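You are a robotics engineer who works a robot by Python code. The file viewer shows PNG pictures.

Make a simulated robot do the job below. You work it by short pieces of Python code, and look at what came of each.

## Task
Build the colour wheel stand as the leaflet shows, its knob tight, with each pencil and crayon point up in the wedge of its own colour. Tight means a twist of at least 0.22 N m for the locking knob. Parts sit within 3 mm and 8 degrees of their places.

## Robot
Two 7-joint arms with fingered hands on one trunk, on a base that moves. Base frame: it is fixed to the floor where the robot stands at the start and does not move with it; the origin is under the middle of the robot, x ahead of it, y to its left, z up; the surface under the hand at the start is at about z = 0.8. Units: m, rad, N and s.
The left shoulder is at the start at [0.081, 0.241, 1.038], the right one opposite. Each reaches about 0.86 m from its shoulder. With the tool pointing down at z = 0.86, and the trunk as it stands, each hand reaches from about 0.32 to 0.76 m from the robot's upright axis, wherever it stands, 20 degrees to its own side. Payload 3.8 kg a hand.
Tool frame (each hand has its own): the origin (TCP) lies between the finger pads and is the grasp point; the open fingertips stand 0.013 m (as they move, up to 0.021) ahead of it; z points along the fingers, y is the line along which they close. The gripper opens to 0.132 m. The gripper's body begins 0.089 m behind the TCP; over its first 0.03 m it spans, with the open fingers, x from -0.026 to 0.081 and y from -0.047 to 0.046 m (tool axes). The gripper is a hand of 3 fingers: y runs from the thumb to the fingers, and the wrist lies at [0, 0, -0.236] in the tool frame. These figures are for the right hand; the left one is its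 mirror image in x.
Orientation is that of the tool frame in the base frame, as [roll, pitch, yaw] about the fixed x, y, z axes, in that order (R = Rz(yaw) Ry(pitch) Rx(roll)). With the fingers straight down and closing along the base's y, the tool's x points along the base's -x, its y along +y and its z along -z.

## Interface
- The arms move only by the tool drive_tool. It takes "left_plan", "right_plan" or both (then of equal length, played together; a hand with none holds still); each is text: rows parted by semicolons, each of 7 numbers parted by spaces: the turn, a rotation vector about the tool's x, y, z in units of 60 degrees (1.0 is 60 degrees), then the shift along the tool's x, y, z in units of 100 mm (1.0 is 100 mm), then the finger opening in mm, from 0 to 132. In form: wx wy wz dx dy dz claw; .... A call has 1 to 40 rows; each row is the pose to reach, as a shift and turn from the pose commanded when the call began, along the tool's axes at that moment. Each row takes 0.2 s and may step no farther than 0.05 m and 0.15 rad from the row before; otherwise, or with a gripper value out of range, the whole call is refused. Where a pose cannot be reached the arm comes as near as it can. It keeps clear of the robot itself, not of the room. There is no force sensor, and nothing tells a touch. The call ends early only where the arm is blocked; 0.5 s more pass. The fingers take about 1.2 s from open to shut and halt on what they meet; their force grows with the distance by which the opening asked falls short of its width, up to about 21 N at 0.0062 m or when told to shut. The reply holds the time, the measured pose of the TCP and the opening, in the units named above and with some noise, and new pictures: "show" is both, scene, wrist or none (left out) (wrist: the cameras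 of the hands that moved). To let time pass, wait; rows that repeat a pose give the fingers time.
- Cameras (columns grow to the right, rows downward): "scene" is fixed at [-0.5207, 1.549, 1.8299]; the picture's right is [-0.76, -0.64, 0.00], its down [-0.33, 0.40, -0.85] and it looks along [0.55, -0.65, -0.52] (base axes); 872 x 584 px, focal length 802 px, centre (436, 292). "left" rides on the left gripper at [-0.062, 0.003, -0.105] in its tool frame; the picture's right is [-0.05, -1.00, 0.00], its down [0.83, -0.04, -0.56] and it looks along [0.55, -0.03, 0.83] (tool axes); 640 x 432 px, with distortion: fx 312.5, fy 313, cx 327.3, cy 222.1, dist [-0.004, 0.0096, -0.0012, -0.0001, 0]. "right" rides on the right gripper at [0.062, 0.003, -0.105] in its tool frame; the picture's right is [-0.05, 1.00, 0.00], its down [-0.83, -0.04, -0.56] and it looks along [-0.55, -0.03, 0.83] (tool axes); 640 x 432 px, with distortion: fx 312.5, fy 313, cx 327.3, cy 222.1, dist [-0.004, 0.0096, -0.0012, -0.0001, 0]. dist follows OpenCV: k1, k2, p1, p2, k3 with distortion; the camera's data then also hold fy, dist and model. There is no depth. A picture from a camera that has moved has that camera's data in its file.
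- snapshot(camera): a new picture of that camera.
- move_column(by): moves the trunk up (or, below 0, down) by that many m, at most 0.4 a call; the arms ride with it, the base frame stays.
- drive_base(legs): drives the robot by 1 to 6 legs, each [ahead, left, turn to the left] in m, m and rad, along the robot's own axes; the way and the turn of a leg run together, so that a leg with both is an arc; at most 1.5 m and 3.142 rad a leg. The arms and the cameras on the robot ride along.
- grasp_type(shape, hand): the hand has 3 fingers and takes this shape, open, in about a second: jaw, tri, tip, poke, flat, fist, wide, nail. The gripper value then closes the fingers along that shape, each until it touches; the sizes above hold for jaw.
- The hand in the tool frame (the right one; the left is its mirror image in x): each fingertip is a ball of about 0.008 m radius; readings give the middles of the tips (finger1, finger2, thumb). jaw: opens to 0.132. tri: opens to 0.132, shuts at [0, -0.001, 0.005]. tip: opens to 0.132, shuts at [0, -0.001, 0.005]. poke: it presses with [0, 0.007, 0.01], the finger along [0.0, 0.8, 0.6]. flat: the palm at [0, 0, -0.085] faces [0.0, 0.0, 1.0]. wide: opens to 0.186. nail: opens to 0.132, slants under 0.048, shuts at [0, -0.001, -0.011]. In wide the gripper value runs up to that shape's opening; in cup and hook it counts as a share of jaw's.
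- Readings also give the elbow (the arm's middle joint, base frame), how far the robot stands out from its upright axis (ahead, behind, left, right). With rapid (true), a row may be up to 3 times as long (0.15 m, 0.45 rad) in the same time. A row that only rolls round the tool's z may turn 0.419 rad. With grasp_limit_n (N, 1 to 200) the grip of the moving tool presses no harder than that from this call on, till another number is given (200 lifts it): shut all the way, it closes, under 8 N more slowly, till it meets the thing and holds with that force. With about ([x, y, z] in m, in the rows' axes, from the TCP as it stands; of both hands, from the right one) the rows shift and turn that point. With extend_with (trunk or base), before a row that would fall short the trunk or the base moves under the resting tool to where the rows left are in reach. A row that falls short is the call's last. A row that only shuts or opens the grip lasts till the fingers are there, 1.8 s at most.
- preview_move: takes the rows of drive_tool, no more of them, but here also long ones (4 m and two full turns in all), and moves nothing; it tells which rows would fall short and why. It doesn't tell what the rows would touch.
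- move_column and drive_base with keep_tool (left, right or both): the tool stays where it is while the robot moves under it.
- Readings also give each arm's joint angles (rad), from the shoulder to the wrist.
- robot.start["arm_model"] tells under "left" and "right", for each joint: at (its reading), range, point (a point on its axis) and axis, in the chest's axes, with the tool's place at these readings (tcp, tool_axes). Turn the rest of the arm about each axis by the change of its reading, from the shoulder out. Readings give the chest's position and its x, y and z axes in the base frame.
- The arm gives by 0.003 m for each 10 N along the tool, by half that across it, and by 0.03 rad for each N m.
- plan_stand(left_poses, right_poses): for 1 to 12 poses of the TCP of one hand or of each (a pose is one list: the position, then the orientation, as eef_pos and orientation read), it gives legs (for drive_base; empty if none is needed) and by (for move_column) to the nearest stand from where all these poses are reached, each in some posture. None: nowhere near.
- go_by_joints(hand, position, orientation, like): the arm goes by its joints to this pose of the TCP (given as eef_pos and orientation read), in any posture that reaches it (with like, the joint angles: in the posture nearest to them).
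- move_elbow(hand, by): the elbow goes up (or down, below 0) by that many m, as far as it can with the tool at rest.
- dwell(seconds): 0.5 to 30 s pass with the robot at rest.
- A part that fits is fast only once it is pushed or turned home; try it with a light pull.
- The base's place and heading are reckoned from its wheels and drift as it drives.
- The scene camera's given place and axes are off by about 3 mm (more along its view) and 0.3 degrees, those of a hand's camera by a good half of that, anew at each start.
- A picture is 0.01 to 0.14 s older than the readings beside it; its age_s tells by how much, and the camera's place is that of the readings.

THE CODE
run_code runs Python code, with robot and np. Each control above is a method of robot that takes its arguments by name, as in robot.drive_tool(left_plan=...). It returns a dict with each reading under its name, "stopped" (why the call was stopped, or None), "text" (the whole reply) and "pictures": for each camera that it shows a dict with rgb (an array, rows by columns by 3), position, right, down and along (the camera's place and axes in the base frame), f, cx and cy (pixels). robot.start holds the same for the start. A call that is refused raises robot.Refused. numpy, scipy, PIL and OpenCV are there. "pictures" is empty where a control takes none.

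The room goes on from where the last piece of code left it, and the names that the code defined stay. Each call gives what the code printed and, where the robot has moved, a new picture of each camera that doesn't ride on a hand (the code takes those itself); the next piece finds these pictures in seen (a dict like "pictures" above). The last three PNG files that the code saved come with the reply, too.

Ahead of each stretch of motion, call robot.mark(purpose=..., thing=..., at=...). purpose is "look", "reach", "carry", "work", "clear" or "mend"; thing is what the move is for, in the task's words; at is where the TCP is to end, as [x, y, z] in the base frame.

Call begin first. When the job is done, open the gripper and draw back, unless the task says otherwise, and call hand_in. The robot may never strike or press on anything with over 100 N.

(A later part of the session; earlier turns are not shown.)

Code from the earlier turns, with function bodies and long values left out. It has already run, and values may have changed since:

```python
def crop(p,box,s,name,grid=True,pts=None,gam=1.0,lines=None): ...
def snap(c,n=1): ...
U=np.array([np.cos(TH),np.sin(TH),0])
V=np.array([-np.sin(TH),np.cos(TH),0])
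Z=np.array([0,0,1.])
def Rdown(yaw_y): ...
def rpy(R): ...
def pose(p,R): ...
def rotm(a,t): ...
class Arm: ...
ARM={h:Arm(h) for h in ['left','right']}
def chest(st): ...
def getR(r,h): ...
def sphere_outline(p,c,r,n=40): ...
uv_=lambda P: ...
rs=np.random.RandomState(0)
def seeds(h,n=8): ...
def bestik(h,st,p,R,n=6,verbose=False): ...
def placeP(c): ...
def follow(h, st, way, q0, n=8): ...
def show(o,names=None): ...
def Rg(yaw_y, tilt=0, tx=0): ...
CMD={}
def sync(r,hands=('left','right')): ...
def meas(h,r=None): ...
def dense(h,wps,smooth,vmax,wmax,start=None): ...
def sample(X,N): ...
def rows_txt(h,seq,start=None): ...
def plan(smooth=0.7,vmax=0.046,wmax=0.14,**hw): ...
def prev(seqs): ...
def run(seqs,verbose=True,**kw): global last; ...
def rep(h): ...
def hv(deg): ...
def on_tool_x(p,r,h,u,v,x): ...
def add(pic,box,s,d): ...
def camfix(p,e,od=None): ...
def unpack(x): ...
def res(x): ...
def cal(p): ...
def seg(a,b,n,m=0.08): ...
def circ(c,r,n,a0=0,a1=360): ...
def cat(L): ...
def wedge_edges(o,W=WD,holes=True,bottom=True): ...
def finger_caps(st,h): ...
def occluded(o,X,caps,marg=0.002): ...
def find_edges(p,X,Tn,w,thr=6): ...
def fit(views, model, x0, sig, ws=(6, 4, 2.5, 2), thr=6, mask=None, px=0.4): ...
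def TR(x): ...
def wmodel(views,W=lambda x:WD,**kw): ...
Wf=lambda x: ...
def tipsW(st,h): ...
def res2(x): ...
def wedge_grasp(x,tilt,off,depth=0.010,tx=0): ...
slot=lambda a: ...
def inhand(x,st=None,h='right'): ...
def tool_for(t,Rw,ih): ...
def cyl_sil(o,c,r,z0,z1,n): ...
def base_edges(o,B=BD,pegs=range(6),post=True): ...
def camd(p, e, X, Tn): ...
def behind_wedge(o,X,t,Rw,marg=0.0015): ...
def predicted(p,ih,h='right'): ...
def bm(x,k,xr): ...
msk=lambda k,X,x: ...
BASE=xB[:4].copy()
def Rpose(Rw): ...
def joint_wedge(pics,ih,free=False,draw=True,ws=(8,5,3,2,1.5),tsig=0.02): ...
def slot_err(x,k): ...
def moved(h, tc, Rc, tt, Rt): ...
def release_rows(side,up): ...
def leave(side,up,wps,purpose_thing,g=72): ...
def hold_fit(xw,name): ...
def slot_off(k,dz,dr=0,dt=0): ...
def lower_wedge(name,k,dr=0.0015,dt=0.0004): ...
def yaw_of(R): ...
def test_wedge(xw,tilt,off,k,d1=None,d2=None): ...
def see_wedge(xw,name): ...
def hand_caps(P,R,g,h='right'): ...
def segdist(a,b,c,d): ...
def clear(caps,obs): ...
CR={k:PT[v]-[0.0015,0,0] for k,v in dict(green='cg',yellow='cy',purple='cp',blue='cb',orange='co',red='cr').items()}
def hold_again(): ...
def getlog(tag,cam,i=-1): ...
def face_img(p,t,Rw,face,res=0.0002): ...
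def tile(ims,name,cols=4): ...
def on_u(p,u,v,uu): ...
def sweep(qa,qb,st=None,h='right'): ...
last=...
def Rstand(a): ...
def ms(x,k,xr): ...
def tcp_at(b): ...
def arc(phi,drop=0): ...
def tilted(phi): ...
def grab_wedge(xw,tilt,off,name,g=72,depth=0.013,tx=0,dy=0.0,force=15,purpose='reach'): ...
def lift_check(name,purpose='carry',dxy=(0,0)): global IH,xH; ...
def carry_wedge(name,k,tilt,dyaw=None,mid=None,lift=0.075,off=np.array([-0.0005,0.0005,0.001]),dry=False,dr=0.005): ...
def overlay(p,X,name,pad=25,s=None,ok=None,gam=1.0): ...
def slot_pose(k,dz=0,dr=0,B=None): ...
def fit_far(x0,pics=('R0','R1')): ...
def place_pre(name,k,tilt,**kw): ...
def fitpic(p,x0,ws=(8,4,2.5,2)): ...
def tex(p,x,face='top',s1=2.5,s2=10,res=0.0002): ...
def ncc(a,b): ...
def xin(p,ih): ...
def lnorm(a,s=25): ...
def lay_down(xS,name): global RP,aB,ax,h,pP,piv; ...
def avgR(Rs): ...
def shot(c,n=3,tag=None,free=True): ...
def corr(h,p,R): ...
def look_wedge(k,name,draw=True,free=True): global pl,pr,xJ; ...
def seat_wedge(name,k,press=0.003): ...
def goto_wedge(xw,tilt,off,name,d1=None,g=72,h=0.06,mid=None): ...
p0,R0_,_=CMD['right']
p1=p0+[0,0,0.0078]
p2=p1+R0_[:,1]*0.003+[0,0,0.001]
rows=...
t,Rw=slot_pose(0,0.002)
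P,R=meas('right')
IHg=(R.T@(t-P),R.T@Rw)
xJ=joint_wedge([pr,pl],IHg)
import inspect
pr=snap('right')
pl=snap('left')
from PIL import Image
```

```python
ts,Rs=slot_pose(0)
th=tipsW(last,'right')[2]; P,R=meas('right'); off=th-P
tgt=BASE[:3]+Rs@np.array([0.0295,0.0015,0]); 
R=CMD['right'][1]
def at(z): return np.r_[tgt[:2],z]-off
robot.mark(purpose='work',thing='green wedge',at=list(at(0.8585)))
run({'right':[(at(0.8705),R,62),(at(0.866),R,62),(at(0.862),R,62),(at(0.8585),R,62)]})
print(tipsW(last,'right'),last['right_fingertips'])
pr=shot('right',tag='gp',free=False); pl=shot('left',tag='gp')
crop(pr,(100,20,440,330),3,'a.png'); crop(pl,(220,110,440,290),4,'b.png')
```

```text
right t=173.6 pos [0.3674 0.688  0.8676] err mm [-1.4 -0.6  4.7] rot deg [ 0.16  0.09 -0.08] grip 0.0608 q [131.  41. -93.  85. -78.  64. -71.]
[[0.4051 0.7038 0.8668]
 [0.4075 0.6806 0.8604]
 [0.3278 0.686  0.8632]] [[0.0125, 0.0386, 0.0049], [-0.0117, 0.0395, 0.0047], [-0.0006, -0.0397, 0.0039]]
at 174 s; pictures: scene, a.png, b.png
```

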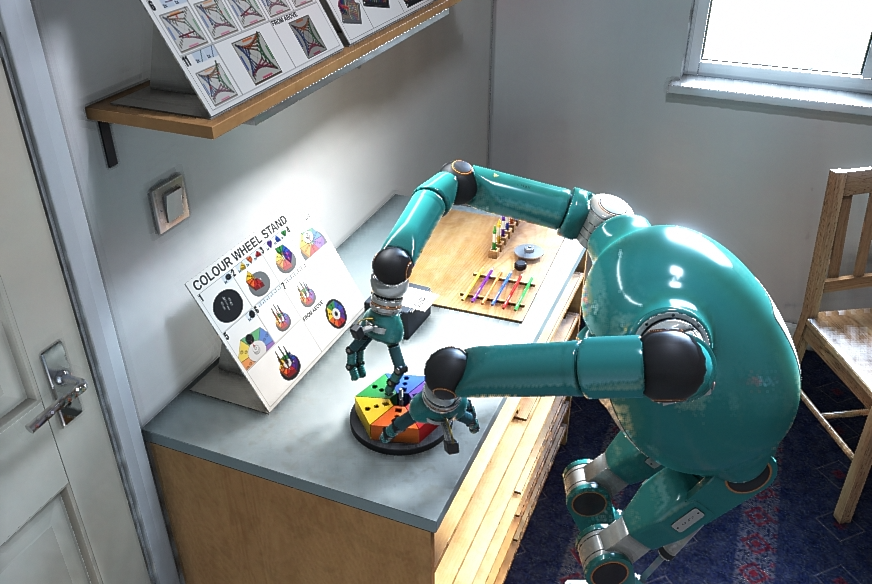

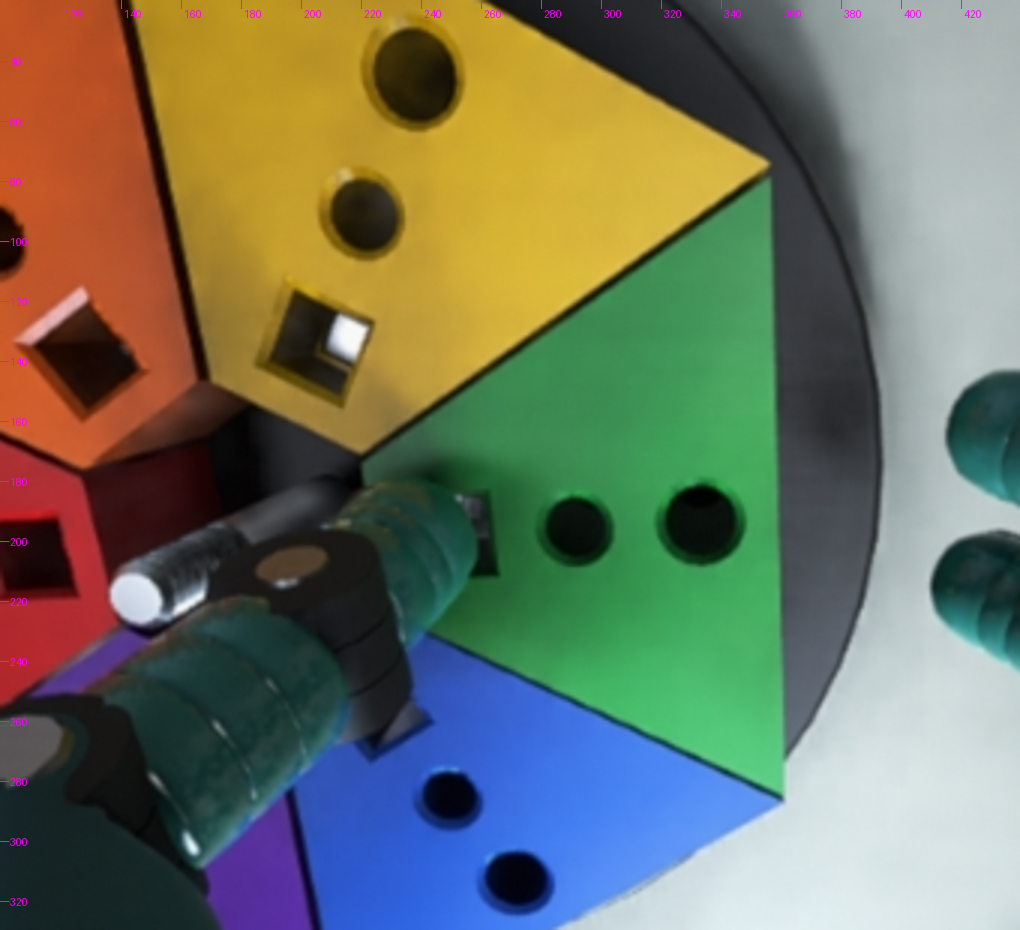

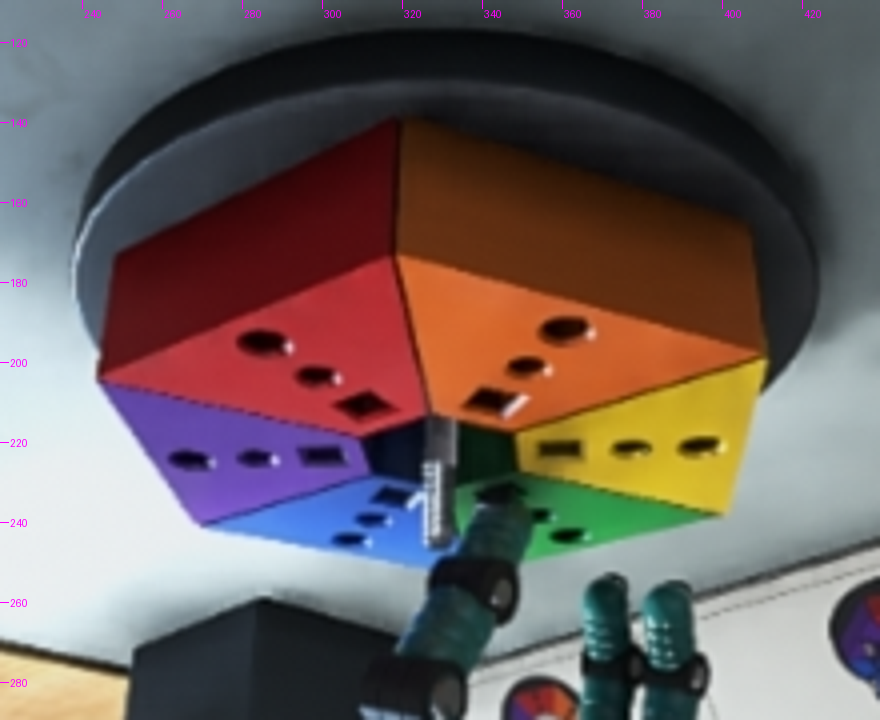

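```python
P,R=meas('right',pr['st']); ts,Rs=slot_pose(0); ih=(R.T@(ts-P),R.T@Rs)
x=joint_wedge([pr,pl],ih); slot_err(x,0)
print(last['robot x, y, heading'],last['trunk travel left (down, up)'],last['stands out'],last['chest position'])
print(robot.start['arm_model']['right'])
```

```text
fit 837 0.58 0.29 scale -0.0000 H 0.0360 
cam [[ 0.0038 -0.0007  0.0006  0.0059 -0.0077  0.0041]
 [-0.0006 -0.0044  0.0012 -0.0026 -0.002  -0.0026]]
hole-peg (radial,tang,z) mm [-0.86 -1.32  0.02] rot deg [0.39 0.03 0.22]
[-0.0312, 0.272, 0.738] [-0.35, 0.131] [0.637, 0.28, 0.561, 0.34] [0.0019, 0.3004, 1.048]
{'at': [2.37592, 0.67405, -0.8875, 1.70484, 2.03069, -2.00992, 0.17279], 'range': [[-1.15192, 2.96706], [-0.40143, 2.56563], [-2.56563, 2.56563], [0.03491, 2.51327], [-2.86234, 2.86234], [-2.00713, 2.00713], [-3.00197, 3.00197]], 'point': [[0.02, -0.1739, 0.0], [0.0341, -0.2325, 0.0335], [0.0965, -0.2471, 0.106], [0.2345, -0.2551, 0.2869], [0.2197, -0.1711, 0.3386], [0.1504, 0.0093, 0.3985], [0.1771, 0.0093, 0.3504]], 'axis': [[0.0, -0.9553, 0.2955], [0.721, -0.2048, -0.662], [0.6451, -0.1507, 0.7491], [-0.7189, -0.4517, 0.5283], [-0.3427, 0.8916, 0.2961], [0.861, 0.172, 0.4786], [0.4858, 0.0, -0.8741]], 'slides': [False, False, False, False, False, False, False], 'tcp': [0.2652, 0.0093, 0.1919], 'tool_axes': [[-0.8741, 0.0, -0.4858], [0.0, 1.0, 0.0], [0.4858, 0.0, -0.8741]]}
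at 174 s; pictures: a.png, b.png
```

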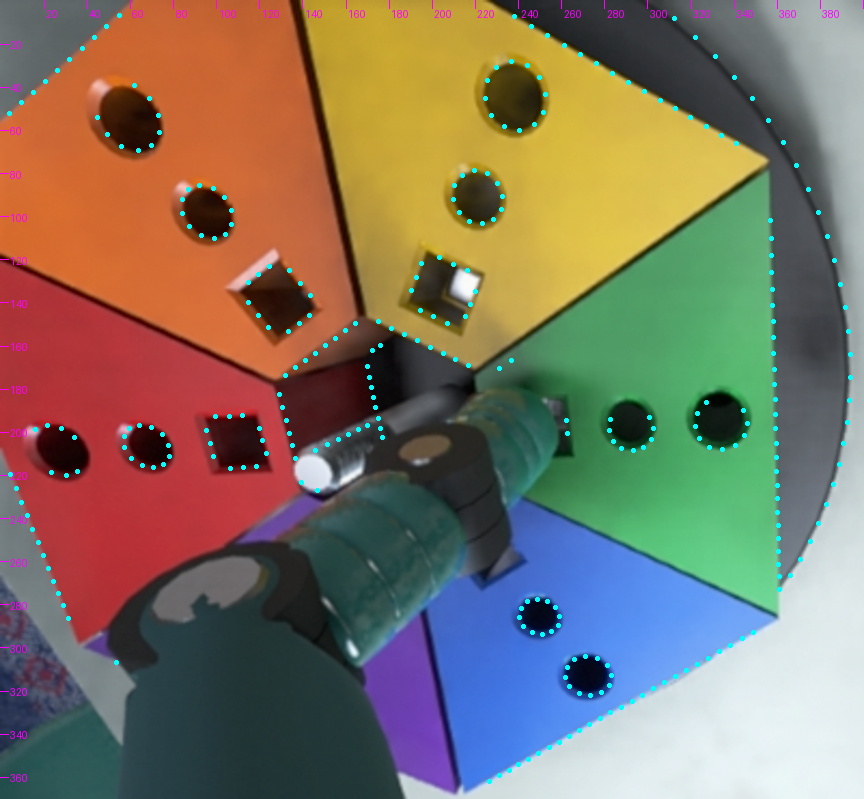

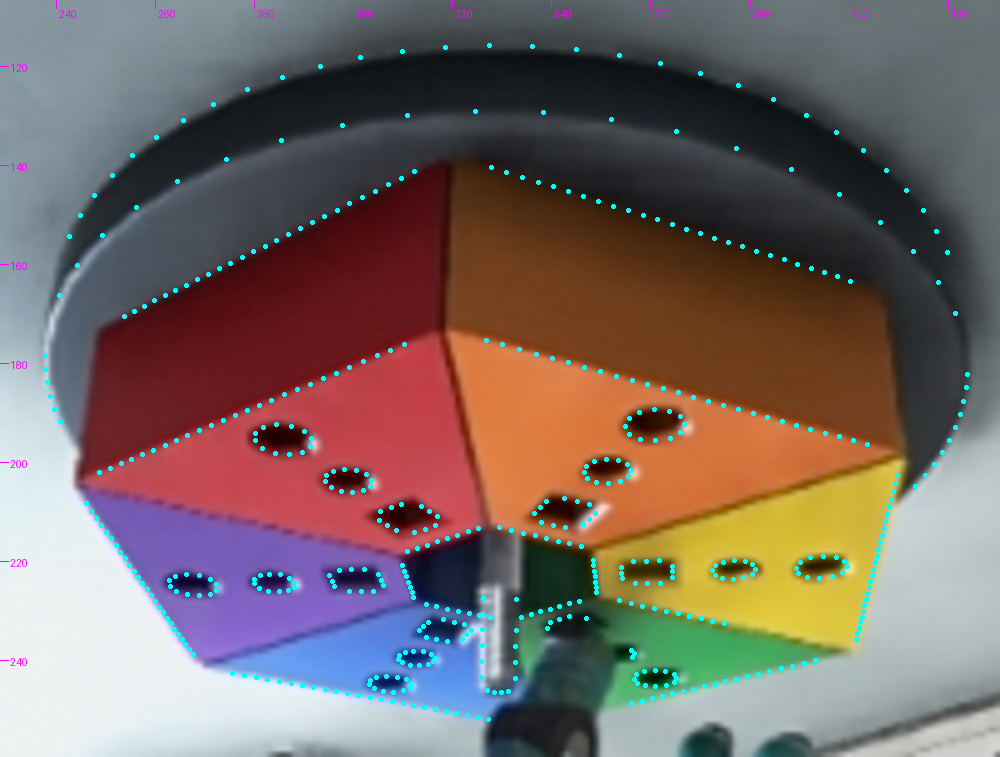

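```python
PLACED=[0,1,2,3,4,5]
import time
TH=17.3
def stand_uv(u,v,dh): 
    p=U*u+V*v; return [p[0],p[1],np.radians(TH+dh)]
def Rh(head,pitch,h='right'):
    # hand pointing to heading `head`, pitched down by `pitch` deg (90 = straight down), camera on the upper/forward side
    a=np.radians(head); b=np.radians(pitch); f=np.array([np.cos(a),np.sin(a),0])
    z=f*np.cos(b)-Z*np.sin(b); up=f*np.sin(b)+Z*np.cos(b); x=up if h=='right' else -up
    return np.stack([x,np.cross(z,x),z],1)
def hole(k,r,dz=0): 
    a=BASE[3]+np.radians(60*k); return BASE[:3]+[r*np.cos(a),r*np.sin(a),0.0365+dz]
PB={'green':(0.347,0.246),'red':(0.373,0.257),'blue':(0.401,0.263),'orange':(0.421,0.273),'purple':(0.4455,0.281),'yellow':(0.467,0.291)}
pd=-V
def best(h,st,p,R,n=4):
    o=[x for x in bestik(h,st,p,R,n) if x[2][2]>0.93]
    return o[0] if o else (-1,np.zeros(7),np.zeros(3))
keys={'cap':[([0.487,-0.01,0.828],Rg(y)) for y in (107,287)],
 'knob':[([0.459,0.068,0.82],Rg(y)) for y in (107,287,197,17)],
 'post':[([0.3,0.683,0.865],Rg(y)) for y in (107,287,197,17)],
 'pg':[(np.r_[PB['green'],0.8215]+pd*0.085,Rg(197.3,10))],
 'py':[(np.r_[PB['yellow'],0.8215]+pd*0.085,Rg(197.3,10))],
 'iy':[(hole(1,0.049,0.065),Rh(a,10)) for a in (64,94)],
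 'ip':[(hole(4,0.049,0.065),Rh(a,10)) for a in (64,94)],
 'cg':[(hole(0,0.067,0.04),Rh(154,25))],
 'cr':[(hole(3,0.067,0.04),Rh(34,25))]}
t0=time.time()
for u in (0.0,0.045):
  for v in (0.32,0.38,0.44):
    for dh in (-10,0,10):
        st=stand_uv(u,v,dh)
        print(u,v,dh,' '.join('%s:%s'%(k,'/'.join('%.2f'%best('right',st,p,R)[0] for p,R in L)) for k,L in keys.items()))
print(time.time()-t0)
```

```text
0.0 0.32 -10 cap:0.49/0.41 knob:0.54/0.61/0.70/0.62 post:-1.00/-1.00/-1.00/-1.00 pg:0.43 py:0.42 iy:-1.00/0.67 ip:-1.00/-1.00 cg:-1.00 cr:-1.00
0.0 0.32 0 cap:0.66/0.67 knob:0.57/0.57/0.44/0.57 post:0.17/0.14/0.17/0.15 pg:0.30 py:0.54 iy:-1.00/0.65 ip:-1.00/0.53 cg:-1.00 cr:0.37
0.0 0.32 10 cap:0.49/0.47 knob:0.55/0.56/0.47/0.56 post:0.31/0.50/0.45/0.31 pg:0.24 py:0.57 iy:-1.00/-1.00 ip:0.25/0.37 cg:-1.00 cr:0.38
0.0 0.38 -10 cap:0.54/0.45 knob:0.68/0.51/0.46/0.44 post:0.20/0.19/0.16/0.20 pg:0.49 py:0.40 iy:0.55/0.85 ip:0.37/0.58 cg:-1.00 cr:0.38
0.0 0.38 0 cap:0.68/0.54 knob:0.54/0.56/0.44/0.50 post:0.34/0.54/0.33/0.41 pg:0.44 py:0.76 iy:0.54/0.71 ip:-1.00/0.41 cg:-1.00 cr:0.41
0.0 0.38 10 cap:0.51/0.41 knob:0.56/0.47/0.47/0.48 post:0.39/0.49/0.50/0.39 pg:0.34 py:0.71 iy:0.43/0.61 ip:-1.00/0.25 cg:-1.00 cr:0.29
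0.0 0.44 -10 cap:0.47/0.58 knob:0.49/0.52/0.53/0.56 post:0.42/0.50/0.49/0.39 pg:0.45 py:0.33 iy:-1.00/0.87 ip:0.23/0.49 cg:-1.00 cr:-1.00
0.0 0.44 0 cap:0.47/0.57 knob:0.69/0.69/0.53/0.68 post:0.42/-1.00/0.57/0.39 pg:0.53 py:0.52 iy:0.43/0.68 ip:0.09/0.33 cg:-1.00 cr:-1.00
0.0 0.44 10 cap:0.59/0.47 knob:0.46/0.43/0.54/0.48 post:0.43/0.00/0.45/0.55 pg:0.38 py:0.44 iy:-1.00/0.50 ip:-1.00/0.17 cg:0.18 cr:-1.00
0.045 0.32 -10 cap:0.64/0.40 knob:0.48/0.54/0.52/0.54 post:-1.00/-1.00/-1.00/-1.00 pg:0.27 py:0.45 iy:-1.00/0.67 ip:0.42/0.55 cg:-1.00 cr:0.19
0.045 0.32 0 cap:0.62/0.63 knob:0.45/0.51/0.45/0.45 post:0.35/0.09/0.35/0.33 pg:0.23 py:0.54 iy:0.53/-1.00 ip:0.30/0.34 cg:-1.00 cr:-1.00
0.045 0.32 10 cap:0.51/0.50 knob:0.39/0.39/0.40/0.40 post:0.38/0.55/0.42/0.43 pg:0.10 py:0.49 iy:0.52/0.61 ip:-1.00/0.24 cg:0.32 cr:-1.00
0.045 0.38 -10 cap:0.44/0.46 knob:0.65/0.47/0.48/0.42 post:0.31/0.35/0.34/0.35 pg:0.35 py:0.48 iy:0.53/-1.00 ip:-1.00/0.43 cg:-1.00 cr:0.32
0.045 0.38 0 cap:0.64/0.57 knob:0.63/0.50/0.46/0.57 post:0.45/0.51/0.46/0.42 pg:0.27 py:0.51 iy:0.48/0.51 ip:0.12/0.27 cg:-1.00 cr:0.32
0.045 0.38 10 cap:0.44/0.45 knob:0.45/0.53/0.45/0.45 post:0.61/0.48/0.55/0.60 pg:0.19 py:0.55 iy:-1.00/-1.00 ip:-1.00/-1.00 cg:0.28 cr:0.30
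0.045 0.44 -10 cap:0.47/0.45 knob:0.46/0.50/0.42/0.51 post:0.41/0.53/0.40/0.44 pg:0.45 py:0.33 iy:0.46/0.69 ip:-1.00/-1.00 cg:-1.00 cr:-1.00
0.045 0.44 0 cap:0.65/0.52 knob:0.58/0.67/0.42/0.55 post:0.60/-1.00/0.50/0.46 pg:0.39 py:0.74 iy:-1.00/0.51 ip:-1.00/0.18 cg:0.15 cr:-1.00
0.045 0.44 10 cap:0.54/0.36 knob:0.47/0.43/0.55/0.48 post:0.45/0.51/0.52/0.45 pg:0.31 py:0.61 iy:0.16/0.34 ip:-1.00/0.03 cg:0.31 cr:-1.00
76.46350908279419
at 174 s; pictures: none, as the robot has not moved
```

```python
qnow=np.array(last['right_joint angles'])
def pen_way(name,k,head,pitch=10,gl=0.10):
    p=np.r_[PB[name],0.8215]+pd*gl; R=Rg(197.3,pitch); f=hv(head) if len(hv(head))==3 else np.r_[hv(head),0]
    q=hole(k,0.049,gl); Rm_=Rh((287.3+head+360)/2,55)
    return [(p+[0,0,0.06],R),(p,R),(p+[0,0,0.08],R),((p+q)/2+[0.0,-0.05,0.1],Rm_),(q-f*0.08+[0,0,0.06],Rh(head,pitch)),(q-[0,0,0.025],Rh(head,pitch))]
print(np.abs(Rg(197.3,10)-Rh(287.3,100)).max(),np.abs(Rg(197.3,-10)-Rh(287.3,80)).max())
for st_ in [(0.02,0.39,0),(0.04,0.40,5)]:
    st=stand_uv(*st_); print('STAND',st_,np.round(st,3))
    w=pen_way('yellow',1,84)
    sols=bestik('right',st,*w[0],n=14); seenq=[]
    for m_,q,el in sols:
        if el[2]<0.95 or any(np.abs(q-s).max()<0.6 for s in seenq): continue
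        seenq.append(q); print(' start',np.degrees(q).round(0),round(m_,2)); show(follow('right',st,w,q))
```

```text
4.996003610813204e-16 4.996003610813204e-16
STAND (0.02, 0.39, 0) [-0.097  0.378  0.302]
 start [ 90.  90. -51.  97. -75.  90.  31.] 0.44
    0 [101.  92. -66.  97. -71.  86.  30.] m 0.45 e 0.000 [ 0.29 -0.04  1.11]
    1 [ 98.  91. -72.  98. -74.  77.  29.] m 0.53 e 0.000 [ 0.29 -0.04  1.09]
    2 [109.  93. -73.  97. -69.  87.  30.] m 0.50 e 0.000 [ 0.29 -0.04  1.12]
    3 [138.  65. -81. 128. -99.  93.  14.] m 0.28 e 0.000 [0.34 0.11 1.2 ]
    4 [  93.   48.  -52.  127. -144.   39.  -43.] m 0.07 e 0.000 [0.37 0.14 0.97]
    5 [  71.   16.  -37.  109. -144.   46.  -83.] m 0.33 e 0.000 [0.28 0.24 0.81]
 start [139.   5. 115.  97.  79.  92. -70.] 0.4
    0 [138.   4. 112.  97.  81.  95. -70.] m 0.36 e 0.000 [0.31 0.38 1.13]
    1 [131.   2. 114.  98.  88.  92. -72.] m 0.36 e 0.000 [0.31 0.38 1.09]
    2 [140.   5. 112.  96.  78.  95. -70.] m 0.34 e 0.000 [0.31 0.37 1.15]
    3 [ 170.  -23.  135.  122.   91.   67. -134.] m 0.00 e 0.167 [0.11 0.47 1.2 ]
    4 [ 161.  -23.  134.  117.  157.  115. -172.] m 0.00 e 0.306 [0.15 0.48 1.17]
    5 [ 145.  -23.  129.   99.  164.  106. -172.] m 0.00 e 0.352 [0.19 0.48 1.11]
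 start [  84.   88.  -43.   97.  103.  -93. -148.] 0.38
    0 [  90.   90.  -51.   97.  105.  -90. -149.] m 0.39 e 0.000 [ 0.29 -0.04  1.08]
    1 [  83.   88.  -52.   98.  102.  -83. -149.] m 0.39 e 0.000 [ 0.29 -0.05  1.06]
    2 [  97.   91.  -56.   96.  107.  -91. -149.] m 0.40 e 0.000 [ 0.29 -0.04  1.1 ]
    3 [ 145.   66.  -89.  128.   83.  -88. -166.] m 0.11 e 0.000 [0.33 0.11 1.22]
    4 [ 137.   57. -104.  128.  -16.  -30. -146.] m 0.07 e 0.000 [0.36 0.15 1.18]
    5 [ 132.   37. -111.  110.  -30.  -36. -133.] m 0.32 e 0.000 [0.37 0.26 1.14]
 start [137.   4. 111.  97. -98. -96. 109.] 0.34
    0 [136.   4. 110.  97. -97. -97. 109.] m 0.31 e 0.000 [0.31 0.38 1.12]
    1 [129.   2. 112.  98. -90. -94. 108.] m 0.32 e 0.000 [0.31 0.38 1.08]
    2 [ 138.    4.  109.   97. -100.  -98.  110.] m 0.30 e 0.000 [0.31 0.38 1.14]
    3 [170. -23. 135. 122. -89. -67.  46.] m 0.00 e 0.167 [0.11 0.47 1.2 ]
    4 [ 170.  -23.  147.  121.  -32. -112.  -26.] m 0.00 e 0.183 [0.11 0.48 1.2 ]
    5 [ 157.  -23.  147.  103.  -23. -100.  -28.] m 0.00 e 0.208 [0.15 0.48 1.15]
 start [-26. 133.  45.  88. -50.  70.  18.] 0.25
    0 [-25. 133.  44.  88. -50.  69.  18.] m 0.24 e 0.000 [ 0.27 -0.    1.19]
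    1 [-33. 135.  43.  89. -50.  60.  16.] m 0.21 e 0.000 [0.28 0.01 1.17]
    2 [-22. 133.  43.  88. -49.  72.  18.] m 0.22 e 0.000 [ 0.26 -0.    1.19]
    3 [-34. 147.  89. 121. -96.  85.   7.] m 0.00 e 0.029 [0.3  0.08 1.2 ]
    4 [ -61.  147.   98.  123. -163.   18.   -7.] m 0.00 e 0.094 [0.33 0.07 1.12]
    5 [ -66.  147.   96.  116. -164.   17.  -11.] m 0.00 e 0.244 [0.33 0.06 1.1 ]
STAND (0.04, 0.4, 5) [-0.081  0.394  0.389]
 start [ 56.  99. -19. 103. -72.  90.  31.] 0.44
    0 [ 67. 103. -34. 104. -69.  85.  30.] m 0.46 e 0.000 [ 0.29 -0.04  1.11]
    1 [ 67. 102. -43. 105. -72.  76.  29.] m 0.54 e 0.000 [ 0.29 -0.04  1.1 ]
    2 [ 79. 105. -44. 103. -67.  86.  29.] m 0.50 e 0.000 [ 0.28 -0.04  1.12]
    3 [137.  74. -78. 136. -96.  97.  18.] m 0.13 e 0.000 [0.37 0.12 1.19]
    4 [  64.   14.  -15.  135. -139.   76.  -84.] m 0.00 e 0.022 [0.28 0.27 0.79]
    5 [  62.   15.  -29.  119. -147.   54.  -87.] m 0.19 e 0.000 [0.27 0.27 0.78]
 start [139.  11. 113. 105.  77.  91. -78.] 0.42
    0 [138.  10. 111. 105.  78.  93. -79.] m 0.39 e 0.000 [0.34 0.4  1.14]
    1 [131.   9. 114. 106.  86.  91. -80.] m 0.39 e 0.000 [0.35 0.41 1.1 ]
    2 [140.  11. 110. 104.  76.  94. -78.] m 0.37 e 0.000 [0.34 0.4  1.16]
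    3 [ 170.  -23.  128.  133.   92.   70. -142.] m 0.00 e 0.147 [0.12 0.51 1.2 ]
    4 [ 162.  -23.  134.  127.  156.  115. -172.] m 0.00 e 0.316 [0.15 0.51 1.17]
    5 [ 144.  -23.  127.  111.  164.  113. -172.] m 0.00 e 0.351 [0.2  0.52 1.1 ]
 start [  54.   98.  -15.  103.  106.  -91. -148.] 0.41
    0 [  57.   99.  -19.  103.  108.  -89. -149.] m 0.40 e 0.000 [ 0.29 -0.04  1.09]
    1 [  49.   96.  -19.  104.  102.  -83. -149.] m 0.40 e 0.000 [ 0.29 -0.05  1.06]
    2 [  62.  101.  -23.  102.  110.  -91. -149.] m 0.40 e 0.000 [ 0.29 -0.04  1.1 ]
    3 [ 139.   74.  -81.  136.   84.  -96. -162.] m 0.13 e 0.000 [0.37 0.11 1.2 ]
    4 [ 136.   65. -105.  137.  -12.  -35. -151.] m 0.00 e 0.033 [0.39 0.16 1.18]
    5 [ 132.   45. -113.  120.  -26.  -42. -138.] m 0.15 e 0.000 [0.4  0.27 1.14]
 start [  4. 125.  13.  99. -50.  68.  18.] 0.38
    0 [ -0. 122.  20.  99. -54.  71.  21.] m 0.40 e 0.000 [ 0.27 -0.01  1.18]
    1 [-14. 124.  24. 100. -55.  60.  19.] m 0.41 e 0.000 [ 0.29 -0.    1.17]
    2 [ -1. 120.  25.  98. -56.  76.  22.] m 0.42 e 0.000 [ 0.27 -0.02  1.18]
    3 [-26. 143.  82. 128. -92.  86.  13.] m 0.07 e 0.000 [0.32 0.11 1.22]
    4 [ -65.  147.  101.  129. -164.   26.   -7.] m 0.00 e 0.029 [0.37 0.12 1.1 ]
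    5 [ -66.  147.   96.  120. -164.   21.   -9.] m 0.00 e 0.175 [0.37 0.11 1.1 ]
 start [ 135.    9.  109.  105. -100.  -96.  101.] 0.34
    0 [ 135.    9.  109.  105. -100.  -95.  101.] m 0.34 e 0.000 [0.34 0.4  1.13]
    1 [129.   8. 112. 106. -92. -93.  99.] m 0.35 e 0.000 [0.35 0.41 1.09]
    2 [ 138.   10.  108.  104. -102.  -96.  102.] m 0.33 e 0.000 [0.34 0.4  1.15]
    3 [170. -23. 128. 133. -88. -70.  38.] m 0.00 e 0.147 [0.12 0.51 1.2 ]
    4 [ 170.  -23.  147.  131.  -33. -115.  -30.] m 0.00 e 0.156 [0.12 0.51 1.2 ]
    5 [ 158.  -23.  147.  114.  -23. -106.  -31.] m 0.00 e 0.190 [0.16 0.52 1.15]
 start [ -27.  116.   53.   97.  118.  -77. -155.] 0.29
    0 [ -21.  117.   46.   98.  119.  -76. -156.] m 0.28 e 0.000 [ 0.28 -0.03  1.16]
    1 [ -30.  119.   44.   99.  119.  -65. -158.] m 0.25 e 0.000 [ 0.29 -0.02  1.15]
    2 [ -15.  117.   43.   97.  120.  -79. -156.] m 0.26 e 0.000 [ 0.27 -0.03  1.16]
    3 [ -22.  143.   78.  128.   89.  -84. -167.] m 0.06 e 0.000 [0.31 0.11 1.23]
    4 [ -49.  147.   82.  129.   -8.  -26. -157.] m 0.00 e 0.023 [0.36 0.12 1.15]
    5 [ -64.  147.   87.  121.  -18.  -25. -159.] m 0.00 e 0.169 [0.37 0.11 1.1 ]
at 174 s; pictures: none, as the robot has not moved
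```

```python
def family(h,st,p,R,n=40,zmin=1.0,mmin=0.15):
    pc,Rc=chest(st); pp=Rc.T@(np.array(p)-pc); RR=Rc.T@R; out=[]; A=ARM[h]
    for i in range(n):
        q0=A.rng.mean(1)+(rs.rand(7)-0.5)*(A.rng[:,1]-A.rng[:,0])*0.85
        q0[0]=np.radians(rs.uniform(60,160)); q0[1]=np.radians(rs.uniform(10,90))
        q,e,m=A.ik(pp,RR,q0,it=25,cen=0.01)
        el=pc+Rc@A.fk(q)[2][3]
        if e<0.002 and m>mmin and el[2]>zmin and not any(np.abs(q-o[1]).max()<0.25 for o in out): out.append((m,q,el))
    out.sort(key=lambda o:(np.sign(o[1][4]),np.sign(o[1][5]),o[2][2])); return out
def pf(o):
    for m,q,el in o: print('    ',np.degrees(q).round(0),'m %.2f'%m,el.round(2))
st=stand_uv(0.02,0.39,0)
for k,head,pitch in [(1,125,12),(1,105,12),(1,60,12),(4,125,12),(5,125,12)]:
    print('pencil slot',k,head,pitch); pf([o for o in family('right',st,hole(k,0.049,0.09),Rh(head,pitch)) if o[1][4]<0 and o[1][2]<0])
```

```text
pencil slot 1 125 12
     [ 134.   30. -120.   73. -137.  -51.  -31.] m 0.47 [0.35 0.29 1.14]
pencil slot 1 105 12
     [ 119.   42.  -92.   96. -151.  -10.  -28.] m 0.23 [0.38 0.22 1.08]
     [ 122.   42.  -96.   96. -134.  -12.  -42.] m 0.52 [0.38 0.22 1.09]
     [ 130.   41. -107.   96. -111.  -19.  -59.] m 0.69 [0.37 0.24 1.13]
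     [ 105.   41.  -73.   96.  -56.   14. -134.] m 0.67 [0.38 0.2  1.01]
pencil slot 1 60 12
pencil slot 4 125 12
     [ 133.   48. -114.   99. -143.  -40.  -37.] m 0.37 [0.37 0.2  1.15]
     [ 141.   43. -127.   99. -128.  -47.  -47.] m 0.35 [0.36 0.22 1.18]
pencil slot 5 125 12
     [ 133.   45. -118.   88. -143.  -50.  -33.] m 0.36 [0.37 0.21 1.15]
at 174 s; pictures: none, as the robot has not moved
```

```python
print(CR)
for st_ in [(0.03,0.40,0),(0.04,0.40,5)]:
    st=stand_uv(*st_); print('STAND',st_)
    for nm,k,head in [('green',0,150),('blue',5,124),('purple',4,94),('red',3,34)]:
        print(' insert',nm,head); pf([o for o in family('right',st,hole(k,0.067,0.04),Rh(head,25),n=30,mmin=0.1) if o[1][2]<0])
    for nm in ['green','blue']:
        c=np.array(CR[nm][:2]); print(' pick',nm); pf([o for o in family('right',st,np.r_[c,0.868],Rh(-10,25),n=30,mmin=0.1) if o[1][2]<0])
```

```text
{'green': array([0.5505, 0.0565, 0.899 ]), 'yellow': array([0.5676, 0.0198, 0.9   ]), 'purple': array([ 0.5826, -0.0172,  0.8994]), 'blue': array([ 0.5958, -0.0543,  0.9006]), 'orange': array([ 0.6093, -0.0913,  0.9004]), 'red': array([ 0.6255, -0.1299,  0.8986])}
STAND (0.03, 0.4, 0)
 insert green 150
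     [ 123.    8. -134.   14. -151. -100.  -19.] m 0.21 [0.32 0.39 1.03]
     [ 114.    9.  -58.   14.  134. -102.   -9.] m 0.21 [0.32 0.39 1.02]
     [ 122.    9. -126.   15.   22.  100.  162.] m 0.17 [0.32 0.39 1.03]
 insert blue 124
     [ 140.   44. -130.   92. -144.  -45.  -34.] m 0.30 [0.36 0.23 1.18]
     [ 128.   50. -110.   93.   10.   39.  165.] m 0.12 [0.38 0.19 1.13]
     [ 139.   45. -127.   92.   32.   44.  149.] m 0.36 [0.37 0.23 1.17]
 insert purple 94
     [ 139.   52. -119.  130.  -27.  -24. -140.] m 0.24 [0.37 0.19 1.18]
     [ 101.   56.  -75.  131. -140.   29.  -44.] m 0.23 [0.38 0.13 1.02]
     [106.  57. -81. 131.  34. -26. 143.] m 0.23 [0.38 0.13 1.04]
     [ 147.   47. -128.  130.  140.   29.   57.] m 0.24 [0.35 0.22 1.21]
 insert red 34
     [ 149.    5. -101.  118. -133.   95.   48.] m 0.35 [0.25 0.43 1.18]
     [ 139.    7.  -96.  118.   40. -103. -140.] m 0.21 [0.28 0.42 1.13]
 pick green
     [  65.  116.  -68.  133.    6.  -58. -150.] m 0.20 [ 0.19 -0.09  1.15]
     [  20.  124.  -27.  131.    5.  -57. -137.] m 0.23 [ 0.21 -0.06  1.19]
 pick blue
     [  92.  120.  -99.  114.   -2.  -34. -149.] m 0.41 [ 0.16 -0.1   1.15]
     [  68.  120.  -78.  113.   -4.  -35. -141.] m 0.46 [ 0.17 -0.09  1.16]
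     [  38.  123.  -53.  113.   -9.  -35. -129.] m 0.42 [ 0.19 -0.07  1.18]
STAND (0.04, 0.4, 5)
 insert green 150
     [ 131.   24. -134.   46. -151.  -85.  -27.] m 0.22 [0.37 0.37 1.11]
     [110.  29. -72.  47. 150. -85.  -2.] m 0.25 [0.39 0.33 1.02]
     [ 130.   26. -128.   47.   22.   84.  155.] m 0.29 [0.38 0.36 1.1 ]
 insert blue 124
     [ 141.   53. -130.  101. -145.  -40.  -36.] m 0.30 [0.39 0.23 1.18]
     [ 139.   54. -127.  101.   31.   39.  147.] m 0.34 [0.39 0.22 1.18]
 insert purple 94
     [ 141.   57. -123.  137.  -25.  -29. -142.] m 0.13 [0.39 0.2  1.19]
     [ 95.  62. -71. 137.  35. -34. 140.] m 0.12 [0.4  0.13 1.01]
     [113.  64. -91. 137.  16. -27. 165.] m 0.12 [0.41 0.15 1.08]
     [ 143.   55. -126.  136.  151.   31.   42.] m 0.13 [0.39 0.21 1.2 ]
 insert red 34
     [ 139.    8.  -97.  122. -136.  107.   45.] m 0.14 [0.29 0.45 1.14]
     [ 156.    5. -106.  122. -126.   92.   58.] m 0.24 [0.23 0.46 1.21]
     [ 139.    9.  -96.  122.   43. -107. -136.] m 0.13 [0.3  0.45 1.14]
     [ 153.    6. -104.  122.   52.  -95. -125.] m 0.30 [0.25 0.46 1.2 ]
 pick green
     [ 107.  126. -114.  136.   -0.  -57. -154.] m 0.13 [ 0.18 -0.09  1.14]
     [  57.  126.  -70.  136.   -1.  -57. -137.] m 0.13 [ 0.21 -0.06  1.19]
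     [ 128.  131. -130.  136.    2.  -57. -164.] m 0.14 [ 0.16 -0.1   1.11]
 pick blue
     [ 100.  129. -111.  116.   -8.  -33. -146.] m 0.31 [ 0.16 -0.09  1.15]
     [ 17. 135. -52. 115. 154.  42.  84.] m 0.17 [0.25 0.   1.23]
at 174 s; pictures: none, as the robot has not moved
```

```python
stA=stand_uv(0.03,0.40,2); s0=np.array(last['robot x, y, heading']); print(stA,s0)
def ride(p,R,s0,s1):
    D=rotm(Z,s1[2]-s0[2]); return D@(p-[s0[0],s0[1],0])+[s1[0],s1[1],0],D@R
for h_ in ('left','right'): print(h_,ride(*CMD[h_][:2],s0,stA)[0])
ql=np.array(last['left_joint angles']); print(np.degrees(ql).round(0))
q=ql
for s in np.linspace(0,1,6)[1:]:
    st=s0+(np.array(stA)-s0)*s; pc,Rc=chest(st); q,e,m=ARM['left'].ik(Rc.T@(CMD['left'][0]-pc),Rc.T@CMD['left'][1],q,it=20); print(np.degrees(q).round(0),round(e,4),round(m,2),(pc+Rc@ARM['left'].fk(q)[2][3]).round(2))
for y in (107,197,287,17):
    print('cap',y); pf([o for o in family('right',stA,[0.487,-0.01,0.828],Rg(y),n=20) if o[1][2]<0])
    print('post',y); pf([o for o in family('right',stA,[0.3,0.683,0.87],Rg(y),n=20) if o[1][2]<0])
sc=snap('scene',6); crop(sc,(450,200,570,330),8,'a.png')
```

```text
[np.float64(-0.0903071256460305), np.float64(0.3908255660234526), np.float64(0.3368485456349056)] [-0.0312  0.272   0.738 ]
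left [0.2673 0.7943 0.935 ]
right [0.4406 0.6181 0.8629]
[ 10. 131.  13. 107. -28.  54.  25.]
[ 29. 123.  -1. 116. -39.  55.  38.] 0.0 0.42 [-0.24  0.79  1.2 ]
[ 57. 124. -27. 124. -41.  53.  43.] 0.0 0.35 [-0.25  0.81  1.2 ]
[ 69. 130. -41. 131. -40.  49.  45.] 0.0 0.24 [-0.24  0.83  1.21]
[ 82. 133. -53. 136. -45.  49.  52.] 0.0 0.13 [-0.25  0.85  1.21]
[ 94. 137. -63. 142. -49.  50.  59.] 0.0 0.04 [-0.25  0.88  1.19]
cap 107
     [ 149.  116. -131.   94.  -80.   78.   94.] m 0.28 [ 0.2  -0.09  1.12]
     [ 120.  115. -106.   95.  -76.   75.   94.] m 0.56 [ 0.21 -0.09  1.13]
     [ 67. 116. -58.  94. -68.  71.  92.] m 0.55 [ 0.21 -0.08  1.15]
     [ 135.  116. -119.   94.  102.  -77.  -86.] m 0.49 [ 0.2  -0.09  1.13]
     [ 87. 115. -76.  95. 109. -73. -87.] m 0.56 [ 0.21 -0.08  1.14]
post 107
     [124.  16. -70.  72.  92. -95.  -4.] m 0.34 [0.34 0.39 1.08]
     [141.  18. -96.  73. 116. -76.  -9.] m 0.51 [0.31 0.39 1.16]
     [ 156.   13. -120.   72.  144.  -62.  -21.] m 0.25 [0.26 0.41 1.22]
cap 197
     [ 133.  115. -118.   94.  -78.   77.    4.] m 0.51 [ 0.2  -0.09  1.13]
     [ 94. 115. -82.  95. -72.  73.   3.] m 0.56 [ 0.21 -0.08  1.14]
     [ 20. 126. -24.  92. -52.  60.  -5.] m 0.37 [ 0.22 -0.04  1.2 ]
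post 197
     [132.  18. -84.  73. -76.  85.  84.] m 0.52 [0.33 0.39 1.12]
     [ 151.   15. -112.   72.  -46.   67.   74.] m 0.33 [0.28 0.4  1.21]
     [ 120.   14.  -65.   72.   86. -100.  -94.] m 0.27 [0.34 0.39 1.06]
     [131.  18. -81.  73. 102. -87. -95.] m 0.48 [0.33 0.39 1.11]
cap 287
     [ 156.  117. -138.   93.  -81.   80.  -86.] m 0.16 [ 0.2  -0.09  1.11]
     [ 123.  115. -108.   95.  -76.   76.  -86.] m 0.56 [ 0.21 -0.09  1.13]
     [ 57. 116. -49.  94. -67.  70. -89.] m 0.53 [ 0.21 -0.07  1.16]
     [ 127.  115. -112.   94.  103.  -76.   94.] m 0.55 [ 0.21 -0.09  1.13]
     [105. 115. -92.  95. 106. -74.  93.] m 0.56 [ 0.21 -0.08  1.14]
post 287
     [ 149.   16. -110.   72.  -49.   68.  -15.] m 0.36 [0.29 0.4  1.2 ]
     [ 155.   13. -118.   72.  141.  -63.  160.] m 0.21 [0.27 0.41 1.22]
cap 17
     [ 144.  116. -127.   94.  101.  -78.    4.] m 0.35 [ 0.2  -0.09  1.12]
post 17
     [119.  14. -63.  72. -95. 101. -94.] m 0.25 [0.33 0.39 1.05]
     [131.  18. -81.  73. -78.  87. -95.] m 0.48 [0.33 0.39 1.11]
     [ 148.   16. -108.   72.  -51.   69. -104.] m 0.38 [0.29 0.4  1.2 ]
     [121.  15. -66.  72.  87. -99.  86.] m 0.28 [0.34 0.39 1.06]
     [ 160.    9. -128.   72.  154.  -59.   63.] m 0.17 [0.24 0.42 1.23]
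at 174 s; pictures: a.png
```

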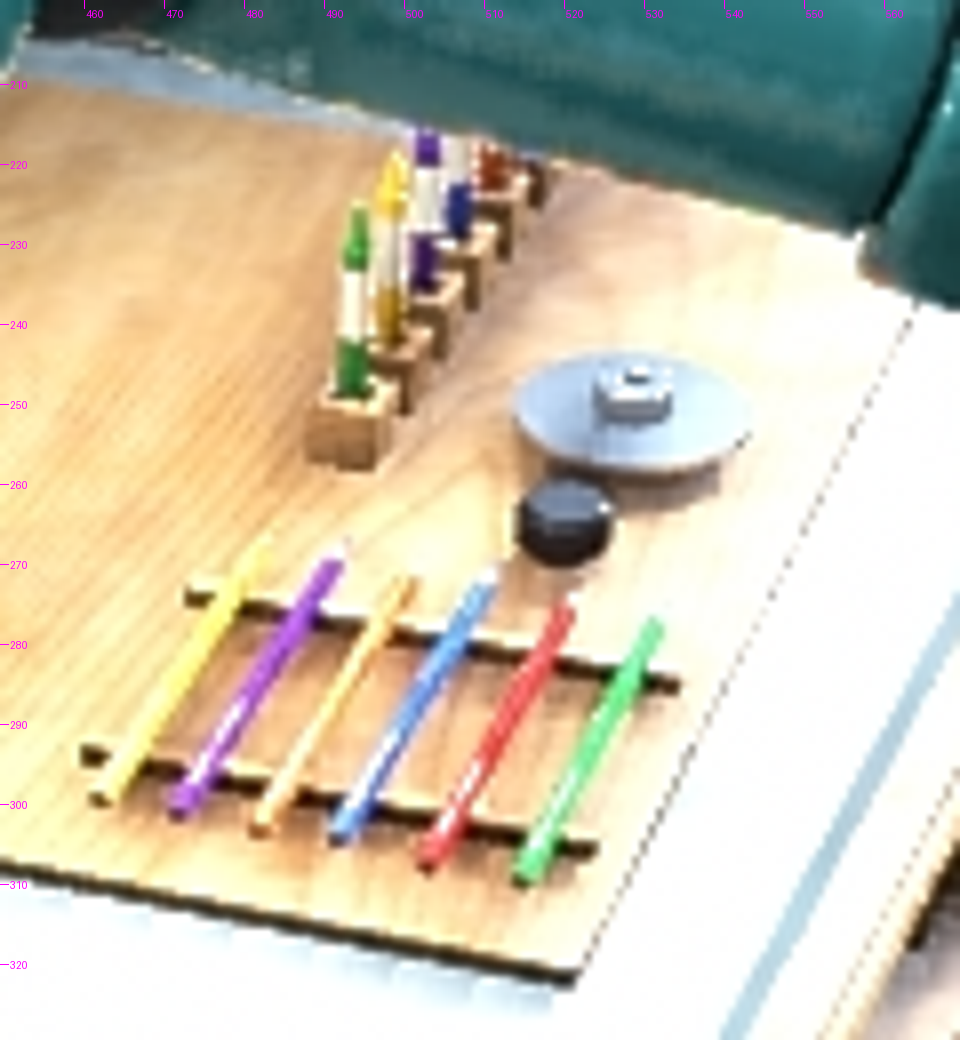

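```python
import types
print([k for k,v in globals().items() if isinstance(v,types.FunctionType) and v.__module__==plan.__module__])
stA=stand_uv(0.03,0.39,-6)
for h_ in ('left','right'): print(h_,ride(*CMD[h_][:2],s0,stA)[0])
pL=np.r_[BASE[:2]+0.19*hv(122)[:2],0.945]; RL=Rg(-148,-30)
show(follow('left',stA,[(pL,RL)],ql))
pr_,Rr_=ride(CMD['right'][0]+[0,0,0.09],CMD['right'][1],s0,stA); print(yaw_of(Rr_) if 'yaw_of' in globals() else '')
show(follow('right',stA,[(pr_,Rr_),(np.array([0.47,0.2,0.98]),Rg(300)),(np.array([0.487,-0.01,0.93]),Rg(287)),(np.array([0.487,-0.01,0.828]),Rg(287)),(np.array([0.487,-0.01,0.93]),Rg(287)),(np.array([0.42,0.35,0.95]),Rg(320)),(np.array([0.3,0.683,0.95]),Rg(350)),(np.array([0.3,0.683,0.865]),Rg(350))],qnow))
for k,head,pitch in [(1,122,12),(2,122,12),(0,122,12),(3,122,12),(4,122,12),(5,122,12)]:
    print('pencil slot',k,head,pitch); pf([o for o in family('right',stA,hole(k,0.049,0.09),Rh(head,pitch),n=25) if o[1][4]<0 and o[1][2]<0])
```

```text
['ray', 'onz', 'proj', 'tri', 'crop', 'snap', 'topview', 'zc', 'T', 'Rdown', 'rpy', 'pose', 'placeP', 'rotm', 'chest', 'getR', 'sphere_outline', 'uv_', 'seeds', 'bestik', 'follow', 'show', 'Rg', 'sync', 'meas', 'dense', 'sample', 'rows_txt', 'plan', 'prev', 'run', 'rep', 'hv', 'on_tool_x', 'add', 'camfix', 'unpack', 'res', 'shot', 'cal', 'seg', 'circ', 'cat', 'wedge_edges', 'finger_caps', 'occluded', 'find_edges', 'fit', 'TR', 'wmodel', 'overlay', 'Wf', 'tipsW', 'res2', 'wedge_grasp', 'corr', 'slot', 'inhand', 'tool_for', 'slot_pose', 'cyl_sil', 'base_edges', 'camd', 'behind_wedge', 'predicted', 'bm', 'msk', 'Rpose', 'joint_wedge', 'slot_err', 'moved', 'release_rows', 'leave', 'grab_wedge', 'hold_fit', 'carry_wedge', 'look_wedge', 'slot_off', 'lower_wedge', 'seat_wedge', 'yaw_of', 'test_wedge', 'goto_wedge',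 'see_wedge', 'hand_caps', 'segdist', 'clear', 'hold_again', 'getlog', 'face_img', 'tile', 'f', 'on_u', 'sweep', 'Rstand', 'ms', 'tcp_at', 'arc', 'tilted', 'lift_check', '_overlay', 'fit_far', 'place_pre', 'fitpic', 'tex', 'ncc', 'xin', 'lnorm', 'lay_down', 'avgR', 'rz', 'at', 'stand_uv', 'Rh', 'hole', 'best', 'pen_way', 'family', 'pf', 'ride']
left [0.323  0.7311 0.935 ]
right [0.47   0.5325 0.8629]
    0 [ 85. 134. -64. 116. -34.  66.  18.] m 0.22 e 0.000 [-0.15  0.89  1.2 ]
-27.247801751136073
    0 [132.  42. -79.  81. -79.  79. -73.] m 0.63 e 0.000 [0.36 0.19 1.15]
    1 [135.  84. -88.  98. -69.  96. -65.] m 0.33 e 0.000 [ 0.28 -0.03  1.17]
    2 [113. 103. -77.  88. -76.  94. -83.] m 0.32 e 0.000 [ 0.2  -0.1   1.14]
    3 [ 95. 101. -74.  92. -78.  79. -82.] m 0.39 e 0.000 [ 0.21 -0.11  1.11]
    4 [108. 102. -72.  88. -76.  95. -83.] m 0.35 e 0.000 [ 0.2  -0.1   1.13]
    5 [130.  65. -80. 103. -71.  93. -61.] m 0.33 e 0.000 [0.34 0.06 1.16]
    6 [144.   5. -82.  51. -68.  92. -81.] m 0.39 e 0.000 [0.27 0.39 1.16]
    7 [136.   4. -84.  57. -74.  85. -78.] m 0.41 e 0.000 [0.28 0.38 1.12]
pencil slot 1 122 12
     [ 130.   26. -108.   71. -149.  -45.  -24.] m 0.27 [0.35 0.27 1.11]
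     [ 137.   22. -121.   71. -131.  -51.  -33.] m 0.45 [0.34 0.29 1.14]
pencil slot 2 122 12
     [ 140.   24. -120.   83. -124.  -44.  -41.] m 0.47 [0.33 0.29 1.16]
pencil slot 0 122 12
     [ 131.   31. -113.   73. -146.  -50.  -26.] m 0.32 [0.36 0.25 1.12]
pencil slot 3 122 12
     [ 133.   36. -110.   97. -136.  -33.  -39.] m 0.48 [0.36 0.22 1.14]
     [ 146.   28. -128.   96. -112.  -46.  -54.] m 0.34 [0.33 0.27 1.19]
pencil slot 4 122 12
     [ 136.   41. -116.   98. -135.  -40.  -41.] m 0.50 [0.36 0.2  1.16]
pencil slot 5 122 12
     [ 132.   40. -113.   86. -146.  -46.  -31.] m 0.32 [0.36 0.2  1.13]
at 174 s; pictures: none, as the robot has not moved
```

```python
def leg_to(s1,s0=None):
    s0=np.array(s0 if s0 is not None else last['robot x, y, heading']); th=s1[2]-s0[2]
    d=(rotm(Z,-s0[2])@np.r_[np.array(s1[:2])-s0[:2],0])[:2]
    if abs(th)>1e-4: d=np.linalg.solve(np.array([[np.sin(th),-(1-np.cos(th))],[1-np.cos(th),np.sin(th)]])/th,d)
    return [float(d[0]),float(d[1]),float(th)]
stA=stand_uv(0.03,0.395,-5)
p,R,g=CMD['right']; up=np.r_[p[:2],0.96]
robot.mark(purpose='clear',thing='green wedge',at=list(up))
run(plan(right=[(up,R,62)],smooth=0.4))
L=leg_to(stA); print(L)
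robot.mark(purpose='reach',thing='cap',at=[0.487,-0.01,0.83])
last=robot.drive_base(legs=[L]); print(last['text']); sync(last); print(stA)
```

```text
right t=174.7 pos [0.3671 0.6877 0.9594] err mm [-1.7 -0.9 -0.6] rot deg [-0.18  0.02  0.02] grip 0.0619 q [139.  42. -89.  80. -72.  74. -74.]
[0.0010560759503138205, 0.1291559319222083, -0.5233245020046975]
clock: 176.6
left_eef_pos: [0.3189, 0.7374, 0.9365]
left_orientation: [3.139, -0.523, -1.135]
left_grip_width: 0.1315
left_shape: jaw
left_fingertips: [[-0.012, 0.0738, 0.0052], [0.011, 0.074, 0.0047], [-0.0002, -0.0753, 0.0044]]
left_joint angles: [0.173, 2.279, 0.222, 1.871, -0.482, 0.946, 0.435]
left_elbow: [-0.012, 0.8921, 1.2239]
right_eef_pos: [0.4673, 0.5421, 0.9602]
right_orientation: [3.127, -0.271, 1.111]
right_grip_width: 0.0619
right_shape: jaw
right_fingertips: [[0.0125, 0.0386, 0.0049], [-0.0117, 0.0395, 0.0047], [0.0004, -0.0394, 0.0053]]
right_joint angles: [2.421, 0.73, -1.557, 1.4, -1.248, 1.283, -1.297]
right_elbow: [0.3498, 0.1993, 1.1834]
trunk travel left (down, up): [-0.35, 0.132]
robot x, y, heading: [-0.0838, 0.38, 0.211]
stands out: [0.636, 0.28, 0.561, 0.336]
chest position: [-0.042, 0.3893, 1.0485]
chest axes: [[0.8549, 0.1814, -0.486], [-0.2073, 0.9783, 0.0004], [0.4755, 0.1004, 0.8739]]
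[np.float64(-0.08882025127564155), np.float64(0.3860517620259386), np.float64(0.21467549799530256)]
at 177 s; pictures: scene
```

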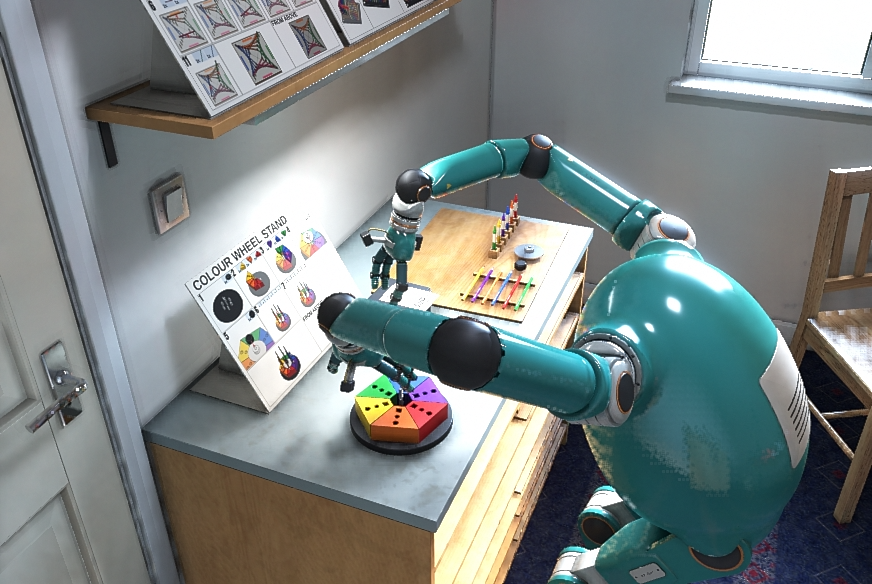

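```python
pl0=shot('left',tag='A0'); 
sq=plan(right=[(np.array([0.47,0.3,0.965]),Rg(305),55),(np.array([0.478,0.085,0.935]),Rg(287),50)],left=[(pL,RL,132)],vmax=0.04)
prev(sq)
robot.mark(purpose='reach',thing='cap',at=[0.487,-0.01,0.83])
run(sq)
pr1=shot('right',n=4,tag='cap1'); pl1=shot('left',n=4,tag='A1')
crop(pr1,(0,0,640,432),1.7,'a.png'); crop(pl1,(0,0,640,432),1.5,'b.png')
```

```text
rows 14 | every row is in reach
left fingertips at the last pose, as now bent (base frame): [[0.132, 0.813, 0.934], [0.143, 0.795, 0.946], [0.264, 0.883, 0.941]]
right fingertips at the last pose, as now bent (base frame): [[0.5, 0.053, 0.929], [0.478, 0.045, 0.929], [0.466, 0.124, 0.929]]
right t=179.8 pos [0.4765 0.0838 0.9348] err mm [-1.5 -1.2 -0.2] rot deg [ 0.26 -0.16  0.25] grip 0.0508 q [ 137.   99. -101.   99.  -72.   91.  -69.]
left t=179.8 pos [0.1994 0.8444 0.9447] err mm [ 0.5  0.4 -0.3] rot deg [0.04 0.   0.09] grip 0.1315 q [ 62. 140. -52. 115. -21.  60.   6.]
at 180 s; pictures: scene, a.png, b.png
```

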